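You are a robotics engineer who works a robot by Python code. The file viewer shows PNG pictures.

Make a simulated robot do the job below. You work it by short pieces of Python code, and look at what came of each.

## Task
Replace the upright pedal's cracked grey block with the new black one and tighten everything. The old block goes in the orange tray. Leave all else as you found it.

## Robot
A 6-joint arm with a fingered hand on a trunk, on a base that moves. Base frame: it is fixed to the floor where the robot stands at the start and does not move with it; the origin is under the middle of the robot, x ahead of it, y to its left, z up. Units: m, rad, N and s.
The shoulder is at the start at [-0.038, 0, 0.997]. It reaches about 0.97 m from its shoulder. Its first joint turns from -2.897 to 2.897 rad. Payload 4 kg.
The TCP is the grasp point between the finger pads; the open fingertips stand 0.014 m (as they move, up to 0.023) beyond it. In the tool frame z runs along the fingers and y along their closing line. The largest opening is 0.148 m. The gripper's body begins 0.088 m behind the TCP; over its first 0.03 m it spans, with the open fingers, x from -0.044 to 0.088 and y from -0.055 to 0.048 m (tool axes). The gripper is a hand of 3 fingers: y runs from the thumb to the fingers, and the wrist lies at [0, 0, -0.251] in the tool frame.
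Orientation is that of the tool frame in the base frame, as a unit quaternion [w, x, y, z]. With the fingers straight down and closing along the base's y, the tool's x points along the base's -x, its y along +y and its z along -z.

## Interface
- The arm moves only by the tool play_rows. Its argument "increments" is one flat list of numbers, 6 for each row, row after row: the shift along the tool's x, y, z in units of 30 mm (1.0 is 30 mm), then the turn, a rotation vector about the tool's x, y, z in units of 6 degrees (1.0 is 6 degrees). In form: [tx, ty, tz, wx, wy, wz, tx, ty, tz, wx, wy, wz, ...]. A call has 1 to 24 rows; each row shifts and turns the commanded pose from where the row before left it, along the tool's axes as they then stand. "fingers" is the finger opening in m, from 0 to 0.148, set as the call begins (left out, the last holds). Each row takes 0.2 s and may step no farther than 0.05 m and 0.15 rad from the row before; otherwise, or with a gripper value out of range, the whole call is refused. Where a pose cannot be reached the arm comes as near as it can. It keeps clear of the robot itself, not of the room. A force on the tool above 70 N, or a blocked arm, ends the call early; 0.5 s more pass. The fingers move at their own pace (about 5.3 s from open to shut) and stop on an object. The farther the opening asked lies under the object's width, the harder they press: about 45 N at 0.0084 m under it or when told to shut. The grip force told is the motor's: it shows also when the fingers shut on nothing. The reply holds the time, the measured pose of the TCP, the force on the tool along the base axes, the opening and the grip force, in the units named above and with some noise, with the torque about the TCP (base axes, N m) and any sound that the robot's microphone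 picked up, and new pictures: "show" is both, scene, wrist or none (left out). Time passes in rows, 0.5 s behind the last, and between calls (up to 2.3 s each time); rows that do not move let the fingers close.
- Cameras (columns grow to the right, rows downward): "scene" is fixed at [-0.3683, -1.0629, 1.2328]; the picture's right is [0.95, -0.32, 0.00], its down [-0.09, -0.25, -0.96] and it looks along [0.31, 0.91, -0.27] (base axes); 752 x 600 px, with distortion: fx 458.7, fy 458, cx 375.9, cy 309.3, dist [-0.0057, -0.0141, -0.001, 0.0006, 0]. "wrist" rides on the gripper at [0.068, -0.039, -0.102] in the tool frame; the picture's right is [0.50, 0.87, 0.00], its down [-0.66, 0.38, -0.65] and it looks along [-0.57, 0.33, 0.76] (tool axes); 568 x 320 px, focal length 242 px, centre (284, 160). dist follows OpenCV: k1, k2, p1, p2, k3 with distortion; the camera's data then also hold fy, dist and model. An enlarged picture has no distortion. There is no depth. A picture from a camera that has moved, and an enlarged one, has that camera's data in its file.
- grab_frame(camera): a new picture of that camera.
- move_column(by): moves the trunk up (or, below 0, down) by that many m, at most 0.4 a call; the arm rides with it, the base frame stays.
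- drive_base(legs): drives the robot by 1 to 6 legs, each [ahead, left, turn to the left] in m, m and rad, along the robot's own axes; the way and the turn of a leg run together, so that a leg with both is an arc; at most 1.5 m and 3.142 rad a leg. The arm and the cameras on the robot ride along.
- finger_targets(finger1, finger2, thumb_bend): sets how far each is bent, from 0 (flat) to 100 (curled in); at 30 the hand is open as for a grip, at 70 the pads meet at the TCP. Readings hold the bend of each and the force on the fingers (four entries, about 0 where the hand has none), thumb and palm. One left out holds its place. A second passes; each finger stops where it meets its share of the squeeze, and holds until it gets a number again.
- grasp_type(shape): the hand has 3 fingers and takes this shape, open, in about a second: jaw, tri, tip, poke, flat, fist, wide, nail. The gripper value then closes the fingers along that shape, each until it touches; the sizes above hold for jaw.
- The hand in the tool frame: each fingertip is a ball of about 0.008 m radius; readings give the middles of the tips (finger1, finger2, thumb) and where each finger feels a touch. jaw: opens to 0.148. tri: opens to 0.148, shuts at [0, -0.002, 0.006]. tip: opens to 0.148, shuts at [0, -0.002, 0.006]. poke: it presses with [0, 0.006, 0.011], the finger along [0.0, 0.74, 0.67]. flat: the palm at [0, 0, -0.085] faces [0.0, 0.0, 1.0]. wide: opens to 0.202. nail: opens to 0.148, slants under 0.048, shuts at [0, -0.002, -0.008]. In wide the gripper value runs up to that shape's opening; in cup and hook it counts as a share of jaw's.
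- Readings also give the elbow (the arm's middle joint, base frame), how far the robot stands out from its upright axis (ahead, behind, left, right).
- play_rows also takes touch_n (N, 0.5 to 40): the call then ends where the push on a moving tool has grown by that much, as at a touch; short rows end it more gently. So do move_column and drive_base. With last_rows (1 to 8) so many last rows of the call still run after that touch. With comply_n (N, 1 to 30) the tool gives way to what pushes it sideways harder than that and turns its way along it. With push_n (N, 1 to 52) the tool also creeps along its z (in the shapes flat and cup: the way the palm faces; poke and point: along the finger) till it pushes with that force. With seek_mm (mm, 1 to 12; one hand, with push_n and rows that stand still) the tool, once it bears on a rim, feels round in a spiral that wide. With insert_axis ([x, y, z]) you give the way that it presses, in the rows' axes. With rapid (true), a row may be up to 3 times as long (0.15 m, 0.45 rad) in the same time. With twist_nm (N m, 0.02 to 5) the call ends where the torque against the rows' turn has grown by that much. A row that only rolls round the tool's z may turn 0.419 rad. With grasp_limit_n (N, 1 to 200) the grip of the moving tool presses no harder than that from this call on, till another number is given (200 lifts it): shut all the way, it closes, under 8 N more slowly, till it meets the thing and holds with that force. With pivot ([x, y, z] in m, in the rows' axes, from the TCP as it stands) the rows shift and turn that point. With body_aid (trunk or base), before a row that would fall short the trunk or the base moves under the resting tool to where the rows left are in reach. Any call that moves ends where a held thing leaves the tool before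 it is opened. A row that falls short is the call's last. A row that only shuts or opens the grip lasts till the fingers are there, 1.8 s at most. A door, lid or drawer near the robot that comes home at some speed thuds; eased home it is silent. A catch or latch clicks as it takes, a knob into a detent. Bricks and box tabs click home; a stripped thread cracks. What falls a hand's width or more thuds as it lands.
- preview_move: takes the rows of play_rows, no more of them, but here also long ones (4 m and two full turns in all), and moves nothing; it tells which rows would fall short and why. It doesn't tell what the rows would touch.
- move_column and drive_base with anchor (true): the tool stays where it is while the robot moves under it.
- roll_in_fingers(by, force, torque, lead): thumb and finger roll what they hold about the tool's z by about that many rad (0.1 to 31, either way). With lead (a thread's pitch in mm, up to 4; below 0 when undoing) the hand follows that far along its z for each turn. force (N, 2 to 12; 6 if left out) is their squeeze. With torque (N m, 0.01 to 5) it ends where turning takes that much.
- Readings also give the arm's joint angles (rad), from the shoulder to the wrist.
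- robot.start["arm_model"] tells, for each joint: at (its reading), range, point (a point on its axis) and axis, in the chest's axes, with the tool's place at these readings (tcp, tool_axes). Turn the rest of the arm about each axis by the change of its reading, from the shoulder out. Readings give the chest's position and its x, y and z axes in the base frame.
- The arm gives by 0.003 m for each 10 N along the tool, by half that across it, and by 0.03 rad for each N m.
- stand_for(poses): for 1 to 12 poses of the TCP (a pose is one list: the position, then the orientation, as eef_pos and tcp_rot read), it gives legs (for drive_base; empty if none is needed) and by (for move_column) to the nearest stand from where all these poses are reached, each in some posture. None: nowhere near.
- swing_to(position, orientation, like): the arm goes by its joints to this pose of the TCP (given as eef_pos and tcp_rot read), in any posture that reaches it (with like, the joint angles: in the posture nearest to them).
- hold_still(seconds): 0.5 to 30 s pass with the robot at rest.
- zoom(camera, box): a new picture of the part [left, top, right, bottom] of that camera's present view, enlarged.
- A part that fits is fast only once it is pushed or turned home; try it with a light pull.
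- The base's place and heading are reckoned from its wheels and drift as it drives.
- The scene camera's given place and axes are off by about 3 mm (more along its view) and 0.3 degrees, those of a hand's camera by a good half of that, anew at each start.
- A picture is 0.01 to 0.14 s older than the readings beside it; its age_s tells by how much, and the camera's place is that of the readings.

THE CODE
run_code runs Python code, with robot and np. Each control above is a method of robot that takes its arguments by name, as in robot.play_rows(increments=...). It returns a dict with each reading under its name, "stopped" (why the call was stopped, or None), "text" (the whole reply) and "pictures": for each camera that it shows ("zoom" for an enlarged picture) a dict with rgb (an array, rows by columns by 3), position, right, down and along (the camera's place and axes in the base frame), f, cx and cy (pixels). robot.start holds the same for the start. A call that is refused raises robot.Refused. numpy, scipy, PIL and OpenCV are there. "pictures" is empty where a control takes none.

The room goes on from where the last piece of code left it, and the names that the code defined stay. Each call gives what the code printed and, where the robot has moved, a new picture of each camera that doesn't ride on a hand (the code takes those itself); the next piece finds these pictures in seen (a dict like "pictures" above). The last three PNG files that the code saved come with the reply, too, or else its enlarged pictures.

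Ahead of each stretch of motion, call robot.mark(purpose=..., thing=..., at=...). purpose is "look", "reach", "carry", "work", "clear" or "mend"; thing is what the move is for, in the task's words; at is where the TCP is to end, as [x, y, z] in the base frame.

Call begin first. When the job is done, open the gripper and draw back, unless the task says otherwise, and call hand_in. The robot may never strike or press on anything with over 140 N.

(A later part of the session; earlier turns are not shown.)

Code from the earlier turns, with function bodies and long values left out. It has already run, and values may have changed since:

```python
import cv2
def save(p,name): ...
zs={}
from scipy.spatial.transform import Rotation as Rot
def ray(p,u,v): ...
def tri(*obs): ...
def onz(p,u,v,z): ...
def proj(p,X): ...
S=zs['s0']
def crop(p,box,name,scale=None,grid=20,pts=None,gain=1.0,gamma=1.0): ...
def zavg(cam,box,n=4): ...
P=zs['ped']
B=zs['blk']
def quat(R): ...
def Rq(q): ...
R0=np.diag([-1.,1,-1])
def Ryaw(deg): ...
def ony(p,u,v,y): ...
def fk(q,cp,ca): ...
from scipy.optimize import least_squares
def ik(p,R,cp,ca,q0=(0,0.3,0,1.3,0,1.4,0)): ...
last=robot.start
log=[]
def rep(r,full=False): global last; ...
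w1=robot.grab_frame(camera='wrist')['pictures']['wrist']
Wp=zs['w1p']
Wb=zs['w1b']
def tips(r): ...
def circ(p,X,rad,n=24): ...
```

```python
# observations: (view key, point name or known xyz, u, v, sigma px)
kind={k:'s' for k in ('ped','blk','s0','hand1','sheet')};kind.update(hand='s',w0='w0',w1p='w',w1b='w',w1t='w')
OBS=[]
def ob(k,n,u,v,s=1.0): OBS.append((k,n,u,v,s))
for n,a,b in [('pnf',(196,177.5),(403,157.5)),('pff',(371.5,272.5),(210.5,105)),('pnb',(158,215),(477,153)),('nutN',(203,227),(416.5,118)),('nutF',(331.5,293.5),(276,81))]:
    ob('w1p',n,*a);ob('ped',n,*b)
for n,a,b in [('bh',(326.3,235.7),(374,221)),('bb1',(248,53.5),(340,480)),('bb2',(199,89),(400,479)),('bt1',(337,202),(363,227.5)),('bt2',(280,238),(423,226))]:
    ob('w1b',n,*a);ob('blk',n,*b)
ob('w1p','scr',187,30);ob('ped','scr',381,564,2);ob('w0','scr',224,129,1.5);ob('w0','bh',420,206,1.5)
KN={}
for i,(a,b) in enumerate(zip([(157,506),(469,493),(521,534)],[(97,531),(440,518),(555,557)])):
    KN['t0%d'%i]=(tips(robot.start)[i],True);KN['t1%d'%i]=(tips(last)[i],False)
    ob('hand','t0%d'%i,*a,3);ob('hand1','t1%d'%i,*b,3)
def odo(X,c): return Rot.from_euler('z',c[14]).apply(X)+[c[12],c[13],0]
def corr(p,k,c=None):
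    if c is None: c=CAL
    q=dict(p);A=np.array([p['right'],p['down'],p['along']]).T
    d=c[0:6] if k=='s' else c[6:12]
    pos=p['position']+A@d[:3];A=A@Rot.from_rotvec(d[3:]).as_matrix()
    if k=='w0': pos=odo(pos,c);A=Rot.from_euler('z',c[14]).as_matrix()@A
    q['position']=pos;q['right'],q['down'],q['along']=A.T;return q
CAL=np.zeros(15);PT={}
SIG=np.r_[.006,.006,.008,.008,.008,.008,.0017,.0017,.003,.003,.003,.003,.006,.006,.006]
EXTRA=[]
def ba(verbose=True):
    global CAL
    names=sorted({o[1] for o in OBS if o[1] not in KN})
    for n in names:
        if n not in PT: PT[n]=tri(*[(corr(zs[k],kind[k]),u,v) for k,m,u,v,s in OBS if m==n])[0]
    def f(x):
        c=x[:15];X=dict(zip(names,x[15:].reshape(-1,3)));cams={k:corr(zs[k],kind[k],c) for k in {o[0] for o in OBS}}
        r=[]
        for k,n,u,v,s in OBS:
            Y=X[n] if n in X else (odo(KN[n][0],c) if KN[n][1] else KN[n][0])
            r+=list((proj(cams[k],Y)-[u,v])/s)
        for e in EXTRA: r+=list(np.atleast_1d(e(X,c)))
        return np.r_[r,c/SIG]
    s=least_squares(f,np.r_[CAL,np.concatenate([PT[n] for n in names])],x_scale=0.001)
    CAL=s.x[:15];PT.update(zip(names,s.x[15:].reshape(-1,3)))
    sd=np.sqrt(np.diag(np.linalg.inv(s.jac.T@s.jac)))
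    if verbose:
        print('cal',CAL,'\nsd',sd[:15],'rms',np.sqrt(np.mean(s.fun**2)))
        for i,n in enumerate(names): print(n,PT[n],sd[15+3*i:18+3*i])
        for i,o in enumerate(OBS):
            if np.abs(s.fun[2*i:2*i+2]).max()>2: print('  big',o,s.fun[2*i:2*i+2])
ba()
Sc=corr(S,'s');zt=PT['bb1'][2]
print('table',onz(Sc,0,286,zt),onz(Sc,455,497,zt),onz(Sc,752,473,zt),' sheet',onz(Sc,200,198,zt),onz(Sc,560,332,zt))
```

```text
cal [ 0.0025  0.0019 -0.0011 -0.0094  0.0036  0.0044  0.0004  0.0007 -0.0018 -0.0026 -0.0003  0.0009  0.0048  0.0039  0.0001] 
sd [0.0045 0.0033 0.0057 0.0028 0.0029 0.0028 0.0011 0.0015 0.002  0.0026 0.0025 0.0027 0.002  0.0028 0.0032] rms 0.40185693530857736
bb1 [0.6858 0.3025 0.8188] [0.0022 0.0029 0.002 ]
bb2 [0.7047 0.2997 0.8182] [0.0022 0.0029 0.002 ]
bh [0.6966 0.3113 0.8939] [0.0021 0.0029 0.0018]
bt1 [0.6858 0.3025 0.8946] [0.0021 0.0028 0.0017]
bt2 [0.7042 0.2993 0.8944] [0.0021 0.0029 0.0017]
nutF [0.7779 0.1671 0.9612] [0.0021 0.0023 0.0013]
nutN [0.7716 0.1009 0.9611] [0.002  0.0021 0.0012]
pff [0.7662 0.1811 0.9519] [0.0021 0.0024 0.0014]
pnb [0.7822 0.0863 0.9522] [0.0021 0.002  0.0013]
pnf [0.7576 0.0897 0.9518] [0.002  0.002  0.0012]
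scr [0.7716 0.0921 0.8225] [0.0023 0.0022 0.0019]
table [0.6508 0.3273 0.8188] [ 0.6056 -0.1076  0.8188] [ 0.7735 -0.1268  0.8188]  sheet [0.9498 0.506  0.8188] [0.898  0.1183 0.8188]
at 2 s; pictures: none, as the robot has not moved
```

```python
from scipy.spatial.transform import Slerp
def cur(r=None):
    r=r or last
    return np.array(r['eef_pos'],float),Rq(r['tcp_rot'])
def rows_from(poses,start):
    p,R=start;out=[]
    for q,Q in poses:
        out+=list(R.T@(q-p)/0.03)+list(np.degrees(Rot.from_matrix(R.T@Q).as_rotvec())/6)
        p,R=q,Q
    return [float(x) for x in out]
def path(start,wps,R1=None,n=None,speed=0.12,blend=0.02,rspan=(0,1)):
    p0,Ra=start
    if R1 is None: R1=Ra
    pts=[p0]+[np.array(w,float) for w in wps]
    dense=[pts[0]]
    for i in range(1,len(pts)-1):
        a,b,c=pts[i-1:i+2];la=np.linalg.norm(b-a);lc=np.linalg.norm(c-b)
        s=b+(a-b)/la*min(blend,la*(0.5 if i>1 else 0.9));e=b+(c-b)/lc*min(blend,lc*(0.5 if i<len(pts)-2 else 0.9))
        for t in np.linspace(0,1,12): dense.append((1-t)**2*s+2*t*(1-t)*b+t*t*e)
    dense.append(pts[-1]);dense=np.array(dense)
    L=np.r_[0,np.cumsum(np.linalg.norm(np.diff(dense,axis=0),axis=1))]
    ang=np.linalg.norm(Rot.from_matrix(Ra.T@R1).as_rotvec())
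    if n is None: n=int(min(24,max(2,np.ceil(L[-1]/speed/0.2)+1,np.ceil(ang/0.10/(rspan[1]-rspan[0])))))
    k=min(3,max(1,n//3));v=np.array([min(1,(i+1)/(k+0.5),(n-i)/(k+0.5)) for i in range(n)]);s=np.cumsum(v)/v.sum()
    sl=Slerp([0,1],Rot.from_matrix([Ra,R1]))
    return [(np.array([np.interp(t*L[-1],L,dense[:,j]) for j in range(3)]),sl(float(np.clip((t-rspan[0])/(rspan[1]-rspan[0]),0,1))).as_matrix()) for t in s]
def go(wps,R1=None,n=None,speed=0.12,blend=0.02,rspan=(0,1),still=0,full=False,start=None,**kw):
    if np.ndim(wps[0])==0: wps=[wps]
    st=start or cur()
    inc=rows_from(path(st,wps,R1,n,speed,blend,rspan),st)+[0.]*6*still
    return rep(robot.play_rows(increments=inc,**kw),full)
def rel(d,n=None,**kw):
    return go(cur()[0]+np.array(d),None,n,**kw)
def mark(purpose,thing,at): robot.mark(purpose=purpose,thing=thing,at=[round(float(x),4) for x in at])
YAW=-95.5
tgt=[0.774,0.133,1.02]
st=cur();print(robot.preview_move(increments=rows_from(path(st,[tgt],Ryaw(YAW),n=18),st))['text'])
mark('reach',"the pedal's cap",tgt)
rep(robot.grasp_type(shape='tip'))
r=go(tgt,Ryaw(YAW),n=18,fingers=0.04,full=True)
w2=robot.grab_frame(camera='wrist')['pictures']['wrist']; save(w2,'a.png')
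```

```text
every row is in reach
fingertips at the last pose, as now bent (base frame): [[0.821, 0.201, 1.015], [0.808, 0.06, 1.015], [0.692, 0.142, 1.015]]
t 3.3 pos [0.6265, 0.0131, 1.1148] ypr [0.23 0.   0.  ] F [0.2, 0.8, 0.2] M [0.03, -0.04, 0.01] w 0.1476 gf 0.1 ff [0.0, 0.0, 0.0, 0.0, 0.0, 0.0] stop None
time_s: 7.4
eef_pos: [0.7728, 0.1335, 1.0207]
tcp_rot: [-0.001, 0.738, 0.674, -0.002]
contact_force: [0.5, -0.2, 0.3]
moment: [0.01, -0.01, -0.02]
grip_width: 0.0376
grip_force: 0.1
shape: tip
bend: [60.0, 60.0, 60.0]
finger forces: [0.1, 0.0, 0.1, 0.0, 0.1, 0.0]
fingertips: [[0.024, 0.0138, 0.0054], [-0.0243, 0.0145, 0.0059], [-0.0001, -0.0274, 0.0064]]
joint angles: [-0.044, 0.182, 0.0, 1.471, -0.01, 1.293, 0.14]
elbow: [0.4327, 0.1204, 1.329]
joints allow a turn about the tool's z of: [2.793, -3.142]
trunk travel left (down, up): [-0.147, 0.17]
robot x, y, heading: [0.2977, 0.1154, 0.006]
stands out: [0.528, 0.316, 0.329, 0.26]
chest position: [0.2281, 0.1127, 1.0038]
chest axes: [[0.9803, 0.0052, -0.1973], [-0.0053, 1.0, 0.0], [0.1972, 0.001, 0.9804]]
at 7 s; pictures: scene, a.png
```

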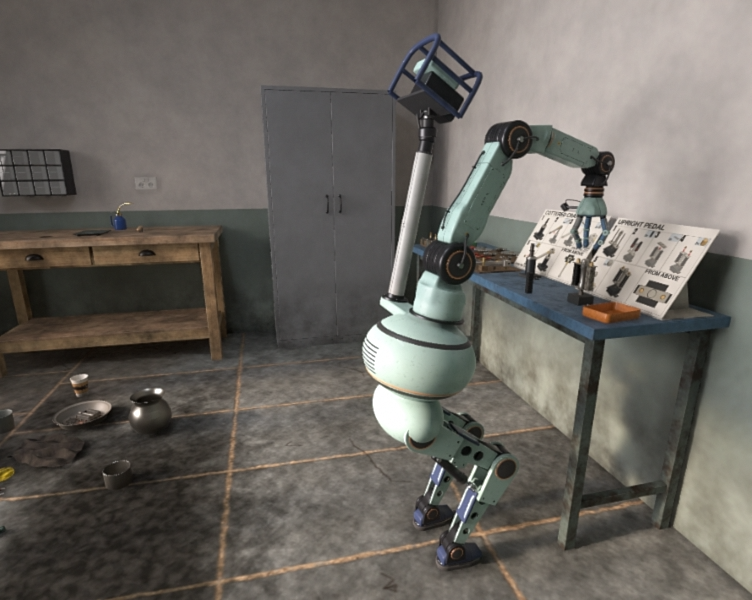

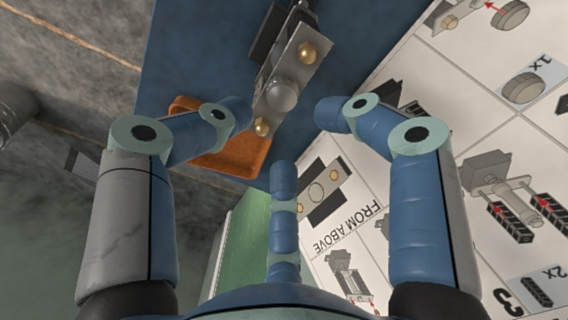

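```python
zs['w2p']=zavg('wrist',[170,10,410,145]);kind['w2p']='w';crop(zs['w2p'],(170,0,420,320),'a.png',scale=3,gamma=.8)
zs['s2']=zavg('scene',[558,225,622,276]);kind['s2']='s';q=corr(zs['s2'],'s');crop(q,(120,130,620,560),'b.png',scale=2,pts=sum([circ(q,t,0.008) for t in tips(last)],[]))
zs['w2f']=zavg('wrist',[190,85,378,191]);kind['w2f']='w';q=corr(zs['w2f'],'w');crop(q,(0,0,568,320),'c.png',scale=2,pts=sum([circ(q,t,0.008) for t in tips(last)],[]))
q=corr(zs['w2p'],'w')
for n in ('pff','pnf','pnb','nutN','nutF'): print(n,proj(q,PT[n]))
print(zs['w2p']['position'],zs['w2p']['along'])
```

```text
pff [325.608   19.9525]
pnf [180.8855 273.7972]
pnb [241.1038 305.2723]
nutN [228.0794 278.1353]
nutF [341.3121 101.0491]
[0.7394 0.2036 1.1227] [ 0.2741 -0.5931 -0.757 ]
at 7 s; pictures: a.png, b.png, c.png
```

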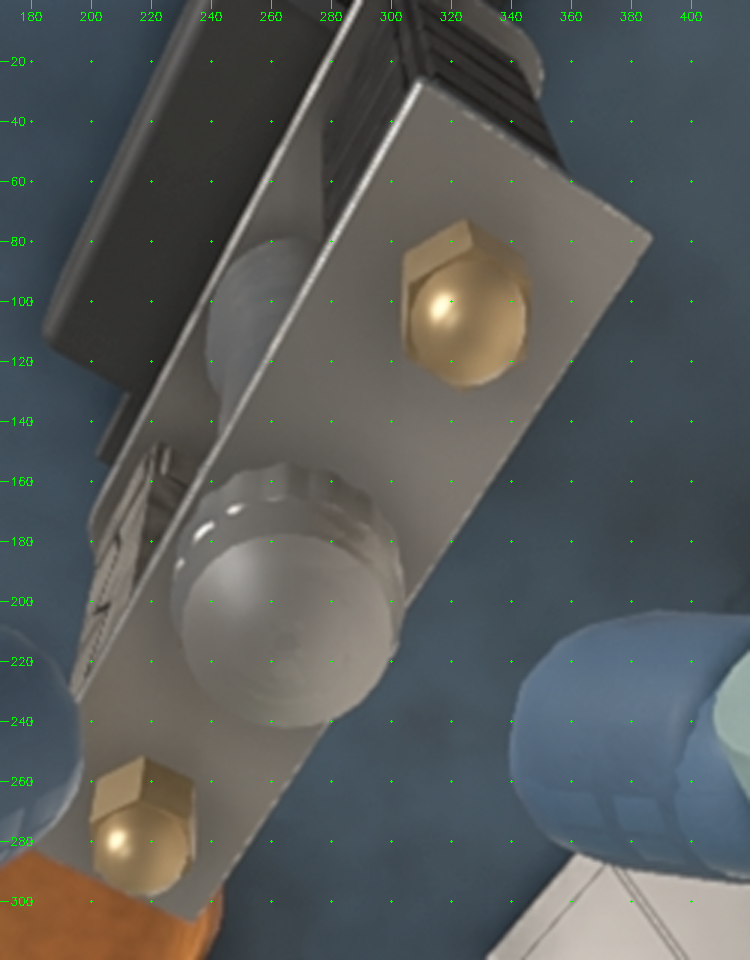

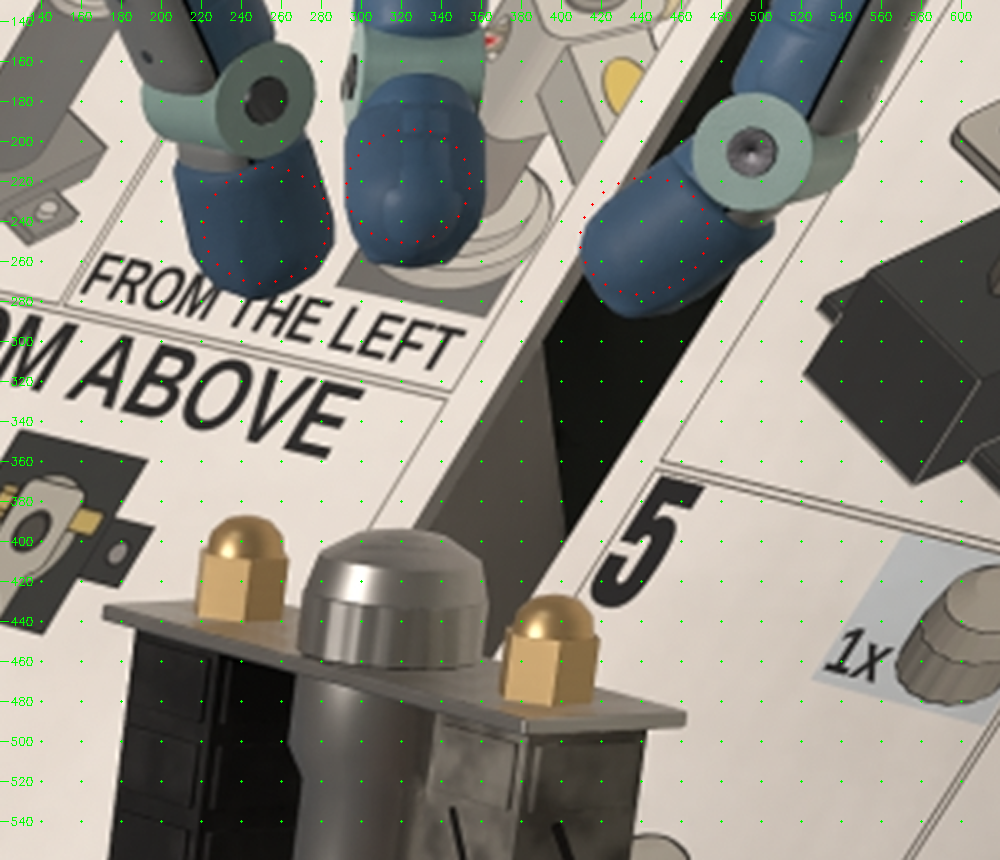

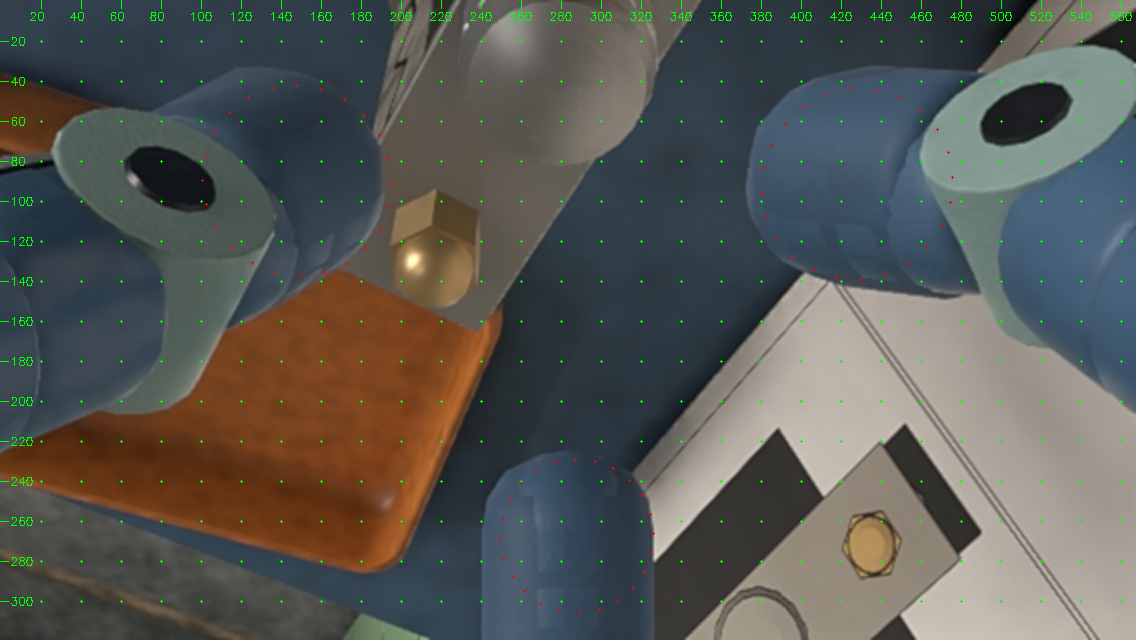

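```python
ob('w2p','pff',310,26);ob('w2p','pnb',235,306.5);ob('w2p','nutN',216.3,282.3);ob('w2p','nutF',325.5,106.8)
T2=tips(last)
for i,a in enumerate([(327,232),(441,257),(250,247)]):
    KN['t2%d'%i]=(T2[i],False);ob('s2','t2%d'%i,*a,3)
pc,Rc=cur()
EXTRA.append(lambda X,c,pc=pc,Rc=Rc:(proj(corr(zs['w2f'],'w',c),pc+Rc@[0,0,.006])[0]-283)/1.5)
EXTRA.append(lambda X,c:np.r_[X['pff'][2]-X['pnf'][2],X['pnb'][2]-X['pnf'][2],X['nutN'][2]-X['nutF'][2]]/0.0002)
ba()
q=corr(zs['w2p'],'w');zp=PT['pff'][2]
pfb=onz(q,387.5,79,zp);print('pfb',pfb,np.linalg.norm(pfb-PT['pff']),np.linalg.norm(pfb-PT['pnb']))
C=(PT['nutN']+PT['nutF'])/2;d=PT['nutF']-PT['nutN'];print(C,np.linalg.norm(d),np.degrees(np.arctan2(d[1],d[0])),(PT['pff']+PT['pnb'])/2)
def ring(p,c,rad,n=36): return [proj(p,np.array(c)+rad*np.array([np.cos(t),np.sin(t),0])) for t in np.linspace(0,2*np.pi,n,endpoint=False)]
crop(q,(190,130,350,260),'a.png',pts=ring(q,[C[0],C[1],zp],.012)+ring(q,[C[0],C[1],zp+.009],.012))
q=corr(zs['s2'],'s');crop(q,(160,370,480,510),'b.png',pts=ring(q,[C[0],C[1],zp],.012)+ring(q,[C[0],C[1],zp+.009],.012))
```

```text
cal [ 0.0077  0.0038  0.0077 -0.0067  0.0025  0.0033  0.0014  0.0015 -0.0029 -0.0001 -0.0015  0.0012  0.0074  0.0057 -0.0002] 
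sd [0.0035 0.0025 0.0044 0.0019 0.0021 0.0023 0.0004 0.0007 0.001  0.0021 0.0015 0.0025 0.0016 0.0025 0.003 ] rms 0.5830984920003925
bb1 [0.6836 0.2995 0.8229] [0.0009 0.0012 0.0011]
bb2 [0.7024 0.2967 0.8223] [0.0009 0.0012 0.001 ]
bh [0.6945 0.3084 0.8973] [0.0009 0.0013 0.0009]
bt1 [0.6838 0.2997 0.898 ] [0.0009 0.0012 0.0009]
bt2 [0.702  0.2965 0.8978] [0.0009 0.0012 0.0009]
nutF [0.775  0.1652 0.9639] [0.0003 0.0005 0.0005]
nutN [0.7689 0.0996 0.9638] [0.0003 0.0004 0.0005]
pff [0.7635 0.1792 0.9545] [0.0004 0.0006 0.0005]
pnb [0.7805 0.0861 0.9544] [0.0003 0.0004 0.0005]
pnf [0.7553 0.0888 0.9544] [0.0005 0.0005 0.0005]
scr [0.7689 0.091  0.8262] [0.0009 0.0008 0.0011]
pfb [0.789  0.1767 0.9545] 0.02564167248231637 0.09097429167560422
[0.7719 0.1324 0.9639] 0.06581262661346571 84.65200403537185 [0.772  0.1326 0.9545]
at 7 s; pictures: a.png, b.png
```

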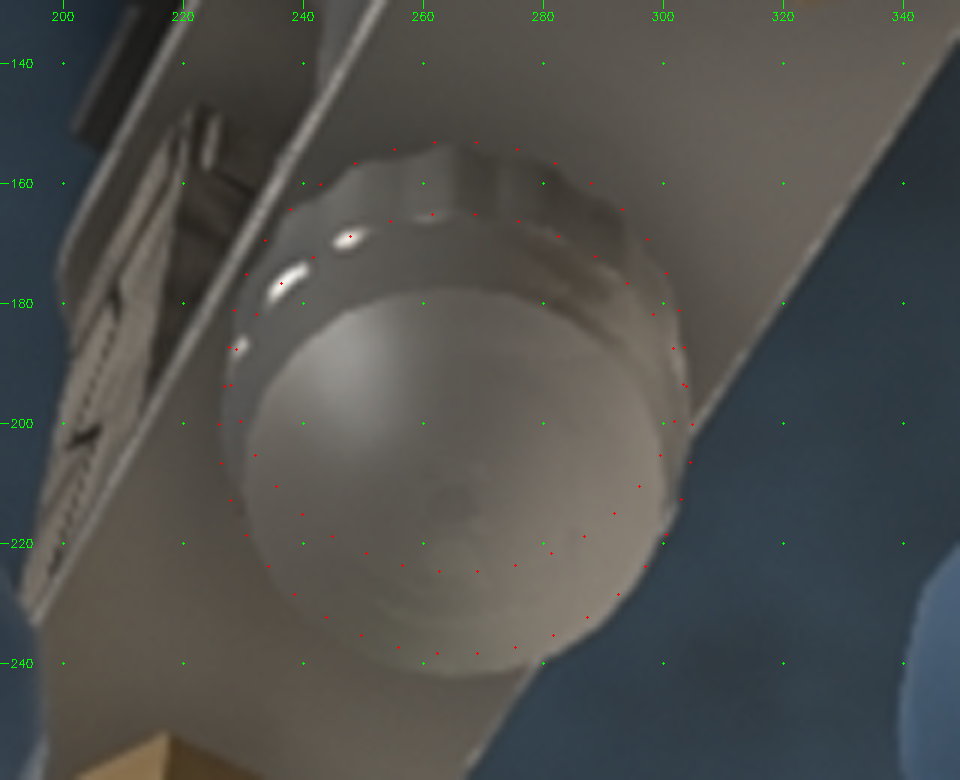

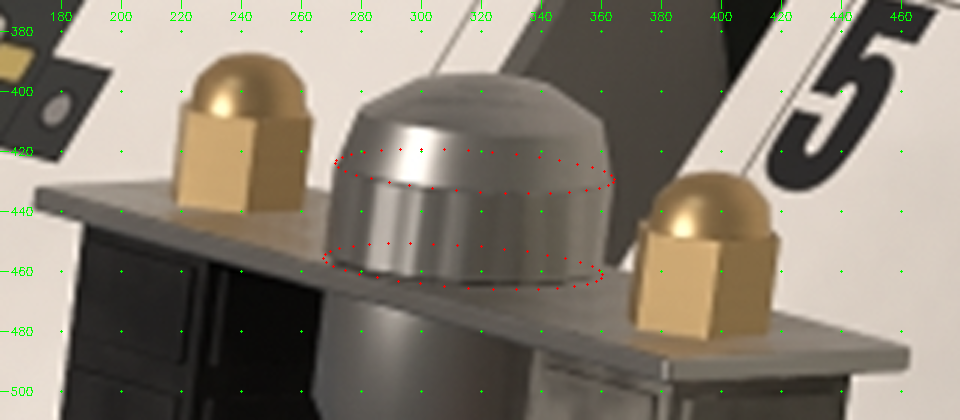

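```python
YAW=-95.35;CX,CY=0.772,0.1325;ZP=0.9545
tgt=[CX,CY,ZP+0.016]
mark('reach',"the pedal's cap",tgt)
r=go(tgt,Ryaw(YAW),n=6,fingers=0.033,touch_n=4)
def look(X=None,wbox=(190,70,378,176),half=26,name=None,pts=None,gamma=.85):
    X=np.array(X if X is not None else cur()[0]-[0,0,0.01])
    sc=corr(robot.start['pictures']['scene'],'s');u,v=proj(sc,X)
    s=zavg('scene',[u-half*1.25,v-half,u+half*1.25,v+half],3);w=zavg('wrist',wbox,3)
    if name: zs[name+'s']=s;kind[name+'s']='s';zs[name+'w']=w;kind[name+'w']='w'
    s=corr(s,'s');w=corr(w,'w')
    crop(s,(126,100,626,500),'a.png',scale=2,pts=pts(s) if pts else None,gamma=gamma);crop(w,(0,0,568,320),'b.png',scale=2,pts=pts(w) if pts else None,gamma=gamma)
    return s,w
s,w=look(name='v3',pts=lambda q:ring(q,[CX,CY,ZP+.009],.012)+[proj(q,PT[n]) for n in ('nutN','nutF','pnb','pnf')])
print(last['fingertips'])
```

```text
t 9.8 pos [0.7745, 0.1324, 0.9694] ypr [-95.51   0.02   0.32] F [0.6, -0.5, 0.2] M [0.0, 0.0, 0.01] w 0.0335 gf 0.0 ff [0.1, 0.0, 0.0, 0.0, 0.0, 0.1] stop None
    {"joints allow a turn about the tool's z of": [2.793, -3.142]}
[[0.0205, 0.0123, 0.005], [-0.0208, 0.0123, 0.0049], [-0.0001, -0.0243, 0.0062]]
at 10 s; pictures: scene, a.png, b.png
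```

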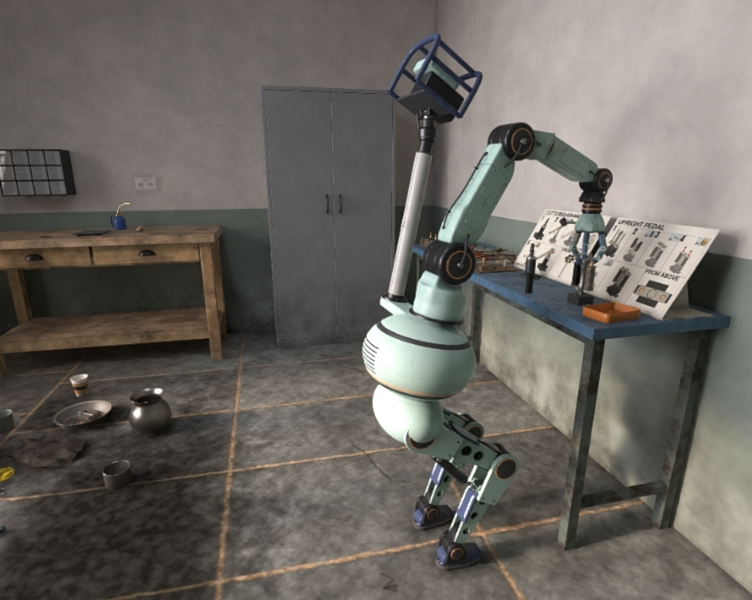

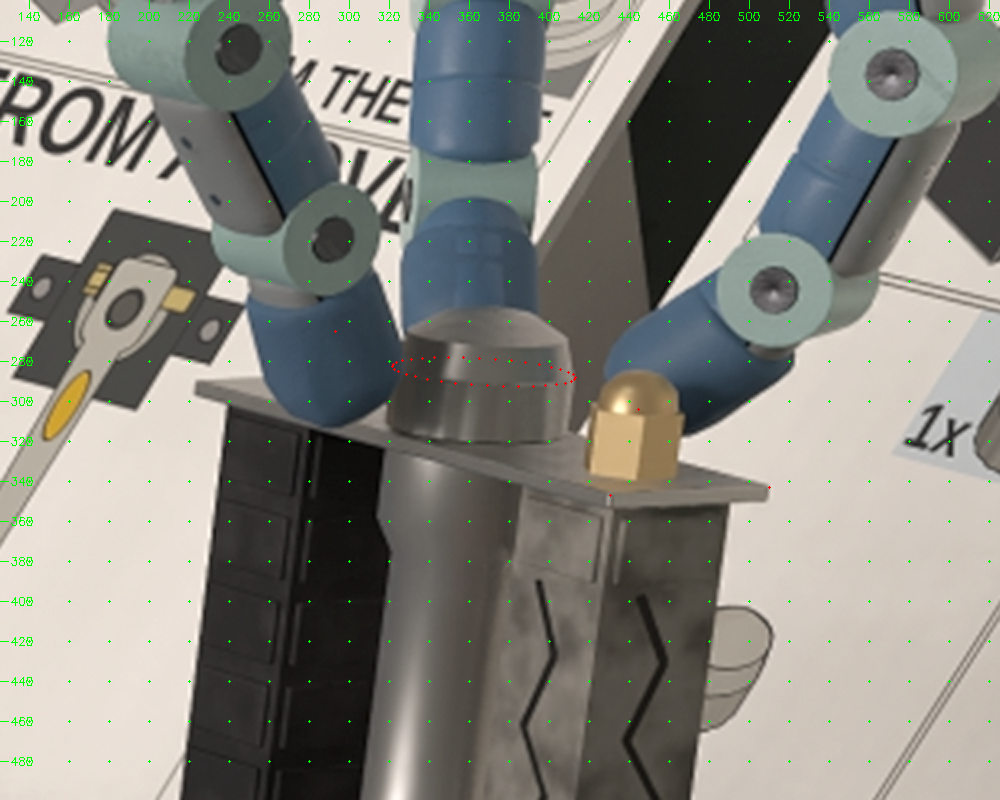

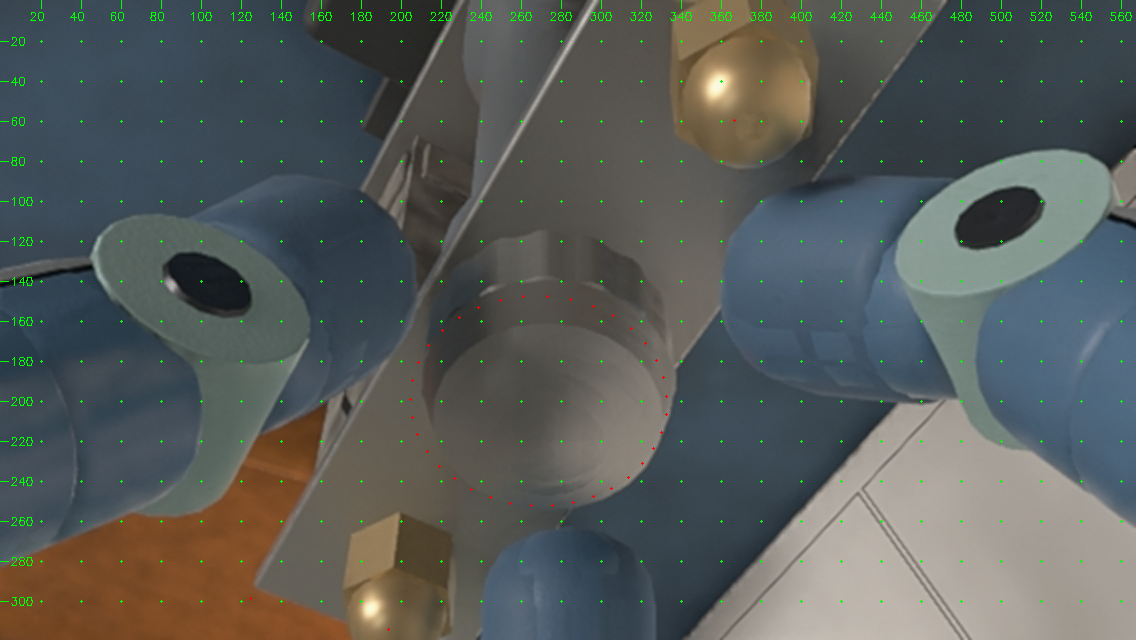

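```python
for i in range(3):
    r=rep(robot.hold_still(seconds=0.5));p=robot.grab_frame(camera='wrist')['pictures']['wrist'];print(r['joint angles'],p['position'],p['along'],r['chest position'],fk(r['joint angles'],r['chest position'],r['chest axes'])[0])
ob('v3w','nutF',372.5,52,1.5);ob('v3w','pnf',126.5,292.5,1.5);ob('v3w','nutN',198,306.5,2)
ba()
```

```text
t 10.3 pos [0.7743, 0.1324, 0.9697] ypr [-95.51   0.02   0.32] F [-0.4, 0.9, -0.1] M [0.03, 0.0, -0.02] w 0.0335 gf 0.0 ff [0.1, 0.0, 0.0, 0.0, 0.0, 0.0] stop None
    {'mean force': [0.2, -0.15, -0.02]}
[-0.04, 0.211, 0.0, 1.576, -0.007, 1.154, 0.145] [0.7402 0.205  1.0727] [ 0.2736 -0.5943 -0.7562] [0.2282, 0.1127, 1.0038] [0.7732 0.1344 0.971 ]
t 10.8 pos [0.7743, 0.1324, 0.9697] ypr [-95.51   0.02   0.32] F [-0.5, 0.2, -0.3] M [0.01, 0.0, -0.01] w 0.0335 gf 0.1 ff [0.1, 0.1, 0.1, 0.0, 0.0, 0.1] stop None
    {'mean force': [0.3, -0.01, -0.06]}
[-0.04, 0.211, 0.0, 1.576, -0.007, 1.154, 0.145] [0.7402 0.205  1.0727] [ 0.2736 -0.5943 -0.7562] [0.2282, 0.1127, 1.0038] [0.7732 0.1344 0.971 ]
t 11.3 pos [0.7743, 0.1324, 0.9697] ypr [-95.51   0.02   0.32] F [0.2, 0.3, 0.1] M [0.02, -0.02, 0.0] w 0.0335 gf 0.1 ff [0.1, 0.0, 0.1, 0.0, 0.1, 0.0] stop None
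    {'mean force': [0.18, 0.42, 0.06]}
[-0.04, 0.211, 0.0, 1.576, -0.007, 1.154, 0.145] [0.7402 0.205  1.0727] [ 0.2736 -0.5943 -0.7562] [0.2282, 0.1127, 1.0038] [0.7732 0.1344 0.971 ]
cal [ 0.0061  0.006   0.0007 -0.005   0.0013  0.0054  0.0013  0.0027 -0.0052  0.0042 -0.001   0.0033  0.0072  0.0061  0.0003] 
sd [0.0035 0.0025 0.0041 0.0019 0.0021 0.0022 0.0004 0.0006 0.0009 0.0017 0.0015 0.0024 0.0016 0.0025 0.003 ] rms 0.7562861114146979
bb1 [0.6825 0.3005 0.8225] [0.0008 0.0012 0.001 ]
bb2 [0.7013 0.2975 0.8219] [0.0008 0.0012 0.001 ]
bh [0.6938 0.3095 0.8971] [0.0008 0.0012 0.0009]
bt1 [0.683  0.3009 0.8978] [0.0008 0.0012 0.0009]
bt2 [0.7014 0.2976 0.8976] [0.0008 0.0012 0.0009]
nutF [0.7755 0.1661 0.9633] [0.0003 0.0005 0.0005]
nutN [0.7689 0.0998 0.9633] [0.0003 0.0004 0.0005]
pff [0.7635 0.18   0.954 ] [0.0004 0.0005 0.0005]
pnb [0.7804 0.086  0.9539] [0.0003 0.0004 0.0005]
pnf [0.7552 0.0891 0.9539] [0.0003 0.0004 0.0005]
scr [0.768  0.0909 0.8252] [0.0008 0.0008 0.0011]
  big ('w2p', 'nutF', 325.5, 106.8, 1.0) [ 2.0906 -1.325 ]
at 11 s; pictures: scene
```

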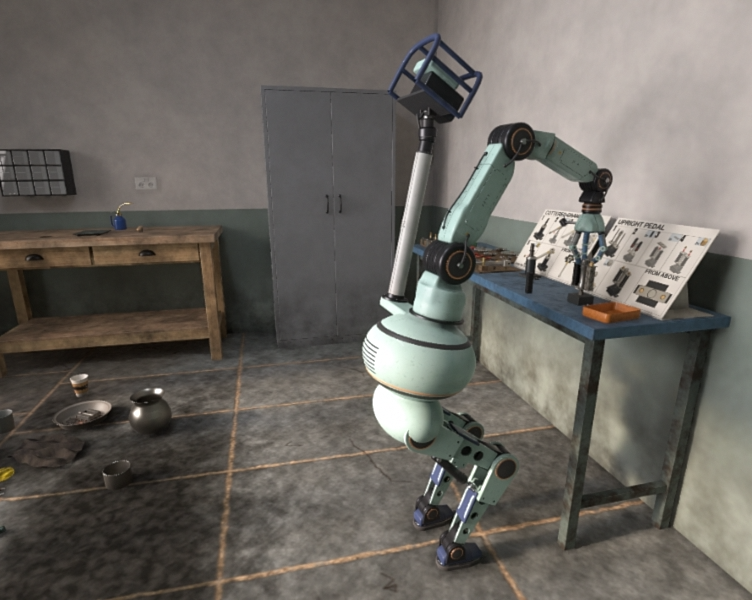

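```python
def centre(r=None):
    r=r or last;t=np.array(r['fingertips']);A=2*(t[1:,:2]-t[0,:2]);b=(t[1:,:2]**2).sum(1)-(t[0,:2]**2).sum()
    c=np.linalg.solve(A,b);p,R=cur(r)
    print('tips',t.tolist(),'centre(tool)',c,'rad',round(np.linalg.norm(t[0,:2]-c),4),'world',p+R@np.r_[c,t[:,2].mean()]);return p+R@np.r_[c,t[:,2].mean()]
mark('reach',"the pedal's cap",[0.7725,0.133,0.9697])
r=rel([-0.0018,0.0006,0],n=2,fingers=0.0,grasp_limit_n=12,still=5,full=True);centre()
s,w=look(name='v4',pts=lambda q:ring(q,[CX,CY,ZP+.009],.012)+[proj(q,PT[n]) for n in ('nutN','nutF','pnb','pnf')])
```

```text
time_s: 14.1
eef_pos: [0.7722, 0.1342, 0.9711]
tcp_rot: [0.002, 0.741, 0.671, 0.002]
contact_force: [0.9, 0.1, 0.4]
mean force: [1.8, 0.8, 0.54]
moment: [-0.02, -0.01, 0.0]
grip_width: 0.0187
grip_force: 8.8
shape: tip
bend: [66.0, 65.0, 64.0]
finger forces: [7.9, 8.7, 0.0, 0.0, 6.9, 0.1]
fingertips: [[0.0139, 0.008, 0.0058], [-0.0144, 0.0092, 0.0065], [0.0001, -0.0171, 0.0045]]
touch: [[0.0091, 0.0056, 0.0075], [-0.0104, 0.0078, 0.0075], [-0.0009, -0.0123, 0.0084]]
joint angles: [-0.04, 0.208, 0.0, 1.58, -0.007, 1.152, 0.145]
elbow: [0.4384, 0.1175, 1.3256]
joints allow a turn about the tool's z of: [2.793, -3.142]
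trunk travel left (down, up): [-0.147, 0.17]
robot x, y, heading: [0.2977, 0.1154, 0.006]
stands out: [0.526, 0.316, 0.329, 0.26]
chest position: [0.2282, 0.1127, 1.0038]
chest axes: [[0.9803, 0.0052, -0.1974], [-0.0053, 1.0, 0.0], [0.1973, 0.0011, 0.9803]]
tips [[0.0139, 0.008, 0.0058], [-0.0144, 0.0092, 0.0065], [0.0001, -0.0171, 0.0045]] centre(tool) [-0.0006 -0.0004] rad 0.0168 world [0.7718 0.1336 0.9655]
at 14 s; pictures: scene, a.png, b.png
```

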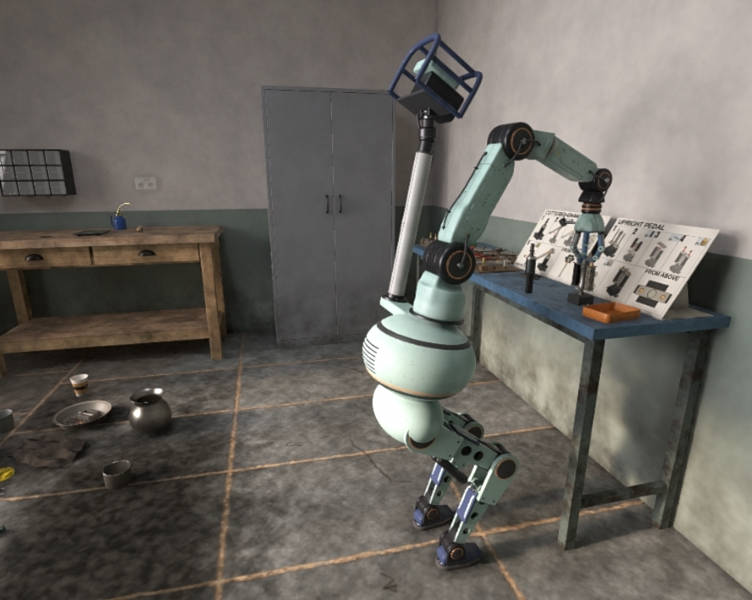

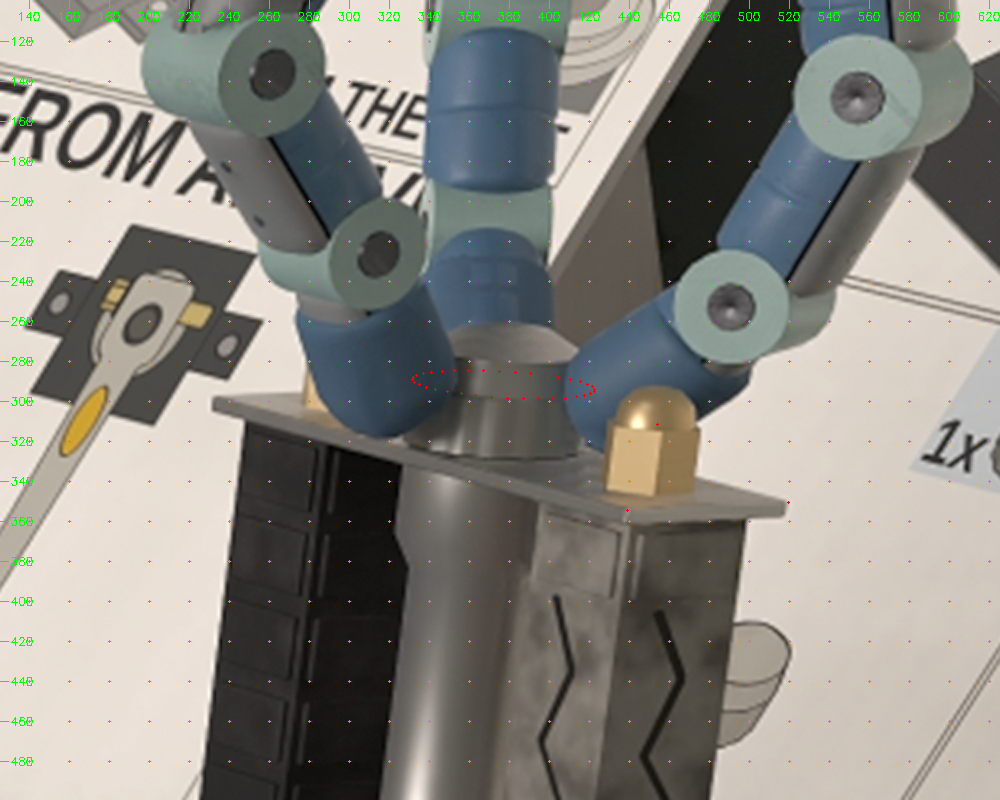

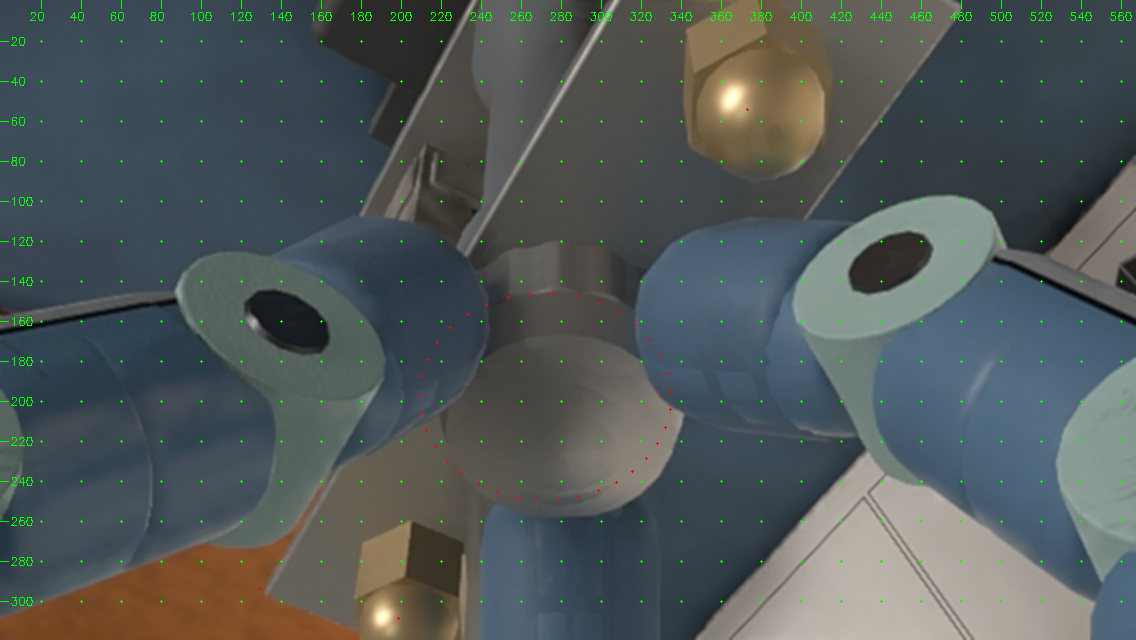

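```python
mark('work',"unscrew the pedal's cap",[0.772,0.134,0.972])
REFBOX=[568,252,608,284]
ref0=zavg('scene',REFBOX)
r=rep(robot.roll_in_fingers(by=-1.5,force=10,lead=-1.0),True);centre()
s,w=look(name='v5',pts=lambda q:[proj(q,PT[n]) for n in ('nutN','nutF','pnb','pnf')])
```

```text
time_s: 19.5
eef_pos: [0.7719, 0.1344, 0.9724]
tcp_rot: [0.003, 0.084, 0.996, 0.002]
contact_force: [0.6, -0.2, 0.6]
mean force: [-0.01, 0.49, 0.34]
moment: [-0.02, -0.02, 0.02]
grip_width: 0.0267
grip_force: 0.1
shape: tip
bend: [63.0, 63.0, 63.0]
finger forces: [0.0, 0.1, 0.1, 0.1, 0.6, 0.1]
fingertips: [[0.0185, 0.0109, 0.0063], [-0.0185, 0.011, 0.0059], [0.0, -0.0211, 0.0041]]
touch: [-, -, [-0.002, -0.0293, 0.0055]]
joint angles: [-0.04, 0.206, 0.0, 1.578, -0.005, 1.155, -1.356]
elbow: [0.4401, 0.1182, 1.3276]
trunk travel left (down, up): [-0.147, 0.17]
robot x, y, heading: [0.2977, 0.1154, 0.006]
stands out: [0.539, 0.316, 0.329, 0.26]
chest position: [0.2282, 0.1128, 1.0038]
chest axes: [[0.9803, 0.0052, -0.1973], [-0.0054, 1.0, -0.0001], [0.1973, 0.0011, 0.9803]]
fingers rolled: -1.501
strokes: 2
tips [[0.0185, 0.0109, 0.0063], [-0.0185, 0.011, 0.0059], [0.0, -0.0211, 0.0041]] centre(tool) [-0.      0.0003] rad 0.0214 world [0.772  0.1347 0.967 ]
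at 20 s; pictures: scene, a.png, b.png
```

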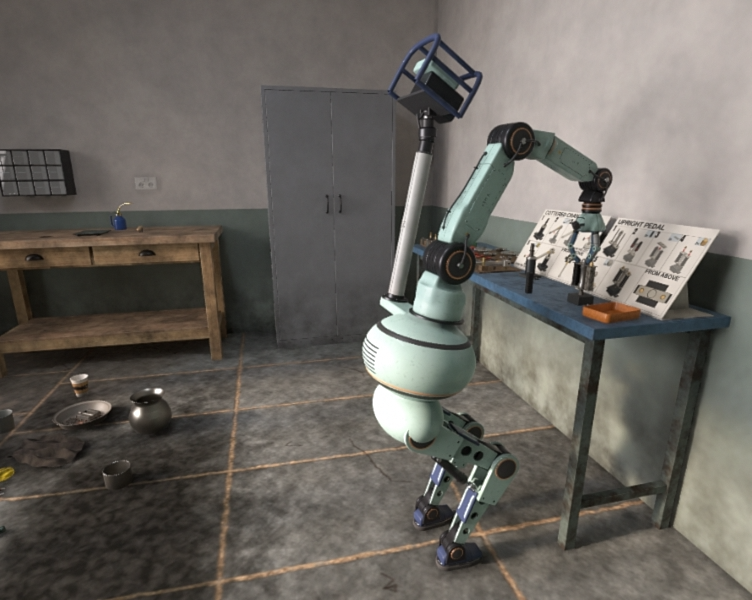

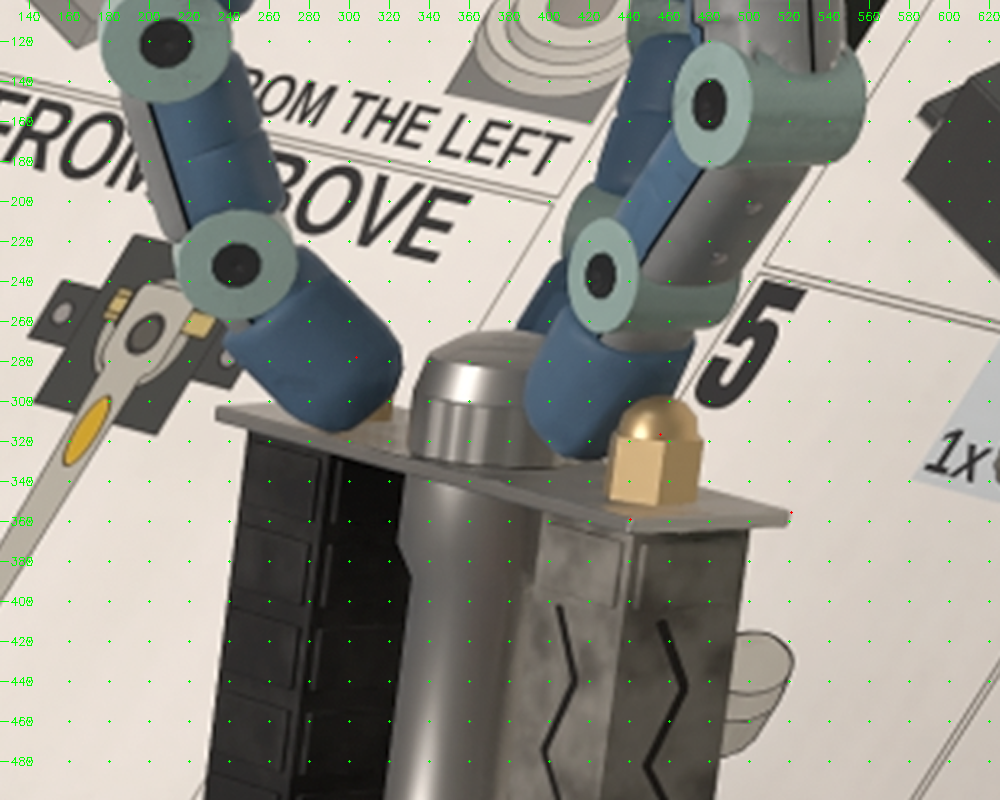

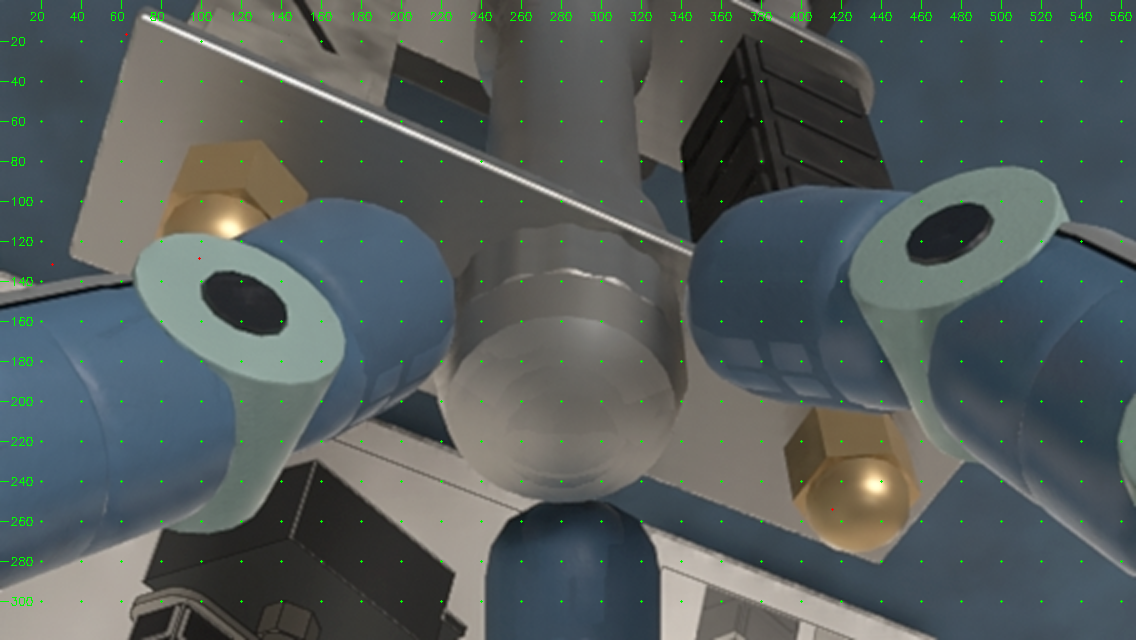

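```python
ref1=zavg('scene',REFBOX)
def warp_to(src,dst):
    k=dst['f']/src['f'];M=np.array([[k,0,dst['cx']-k*src['cx']],[0,k,dst['cy']-k*src['cy']]])
    return cv2.warpAffine(src['rgb'],M,dst['rgb'].shape[1::-1],flags=cv2.INTER_CUBIC)
def anag(a,b,box,name,scale=None):
    A=cv2.cvtColor(warp_to(a,b),cv2.COLOR_RGB2GRAY);Bq=cv2.cvtColor(b['rgb'],cv2.COLOR_RGB2GRAY)
    q=dict(b);q['rgb']=np.dstack([A,Bq,Bq]);crop(q,box,name,scale=scale)
anag(zs['s2'],ref1,(0,40,560,340),'a.png',2)
print(ref1['f'])
A=warp_to(zs['s2'],ref1).astype(float).mean(2);Bq=ref1['rgb'].astype(float).mean(2)
def shift(A,Bq,box):
    l,t,r,b=box;M=np.eye(2,3,dtype=np.float32)
    cv2.findTransformECC(A[t:b,l:r].astype(np.float32),Bq[t:b,l:r].astype(np.float32),M,cv2.MOTION_TRANSLATION);return M[:,2]
crop(ref1,(0,40,560,340),'b.png',scale=2)
```

```text
6903.3
at 20 s; pictures: a.png, b.png
```

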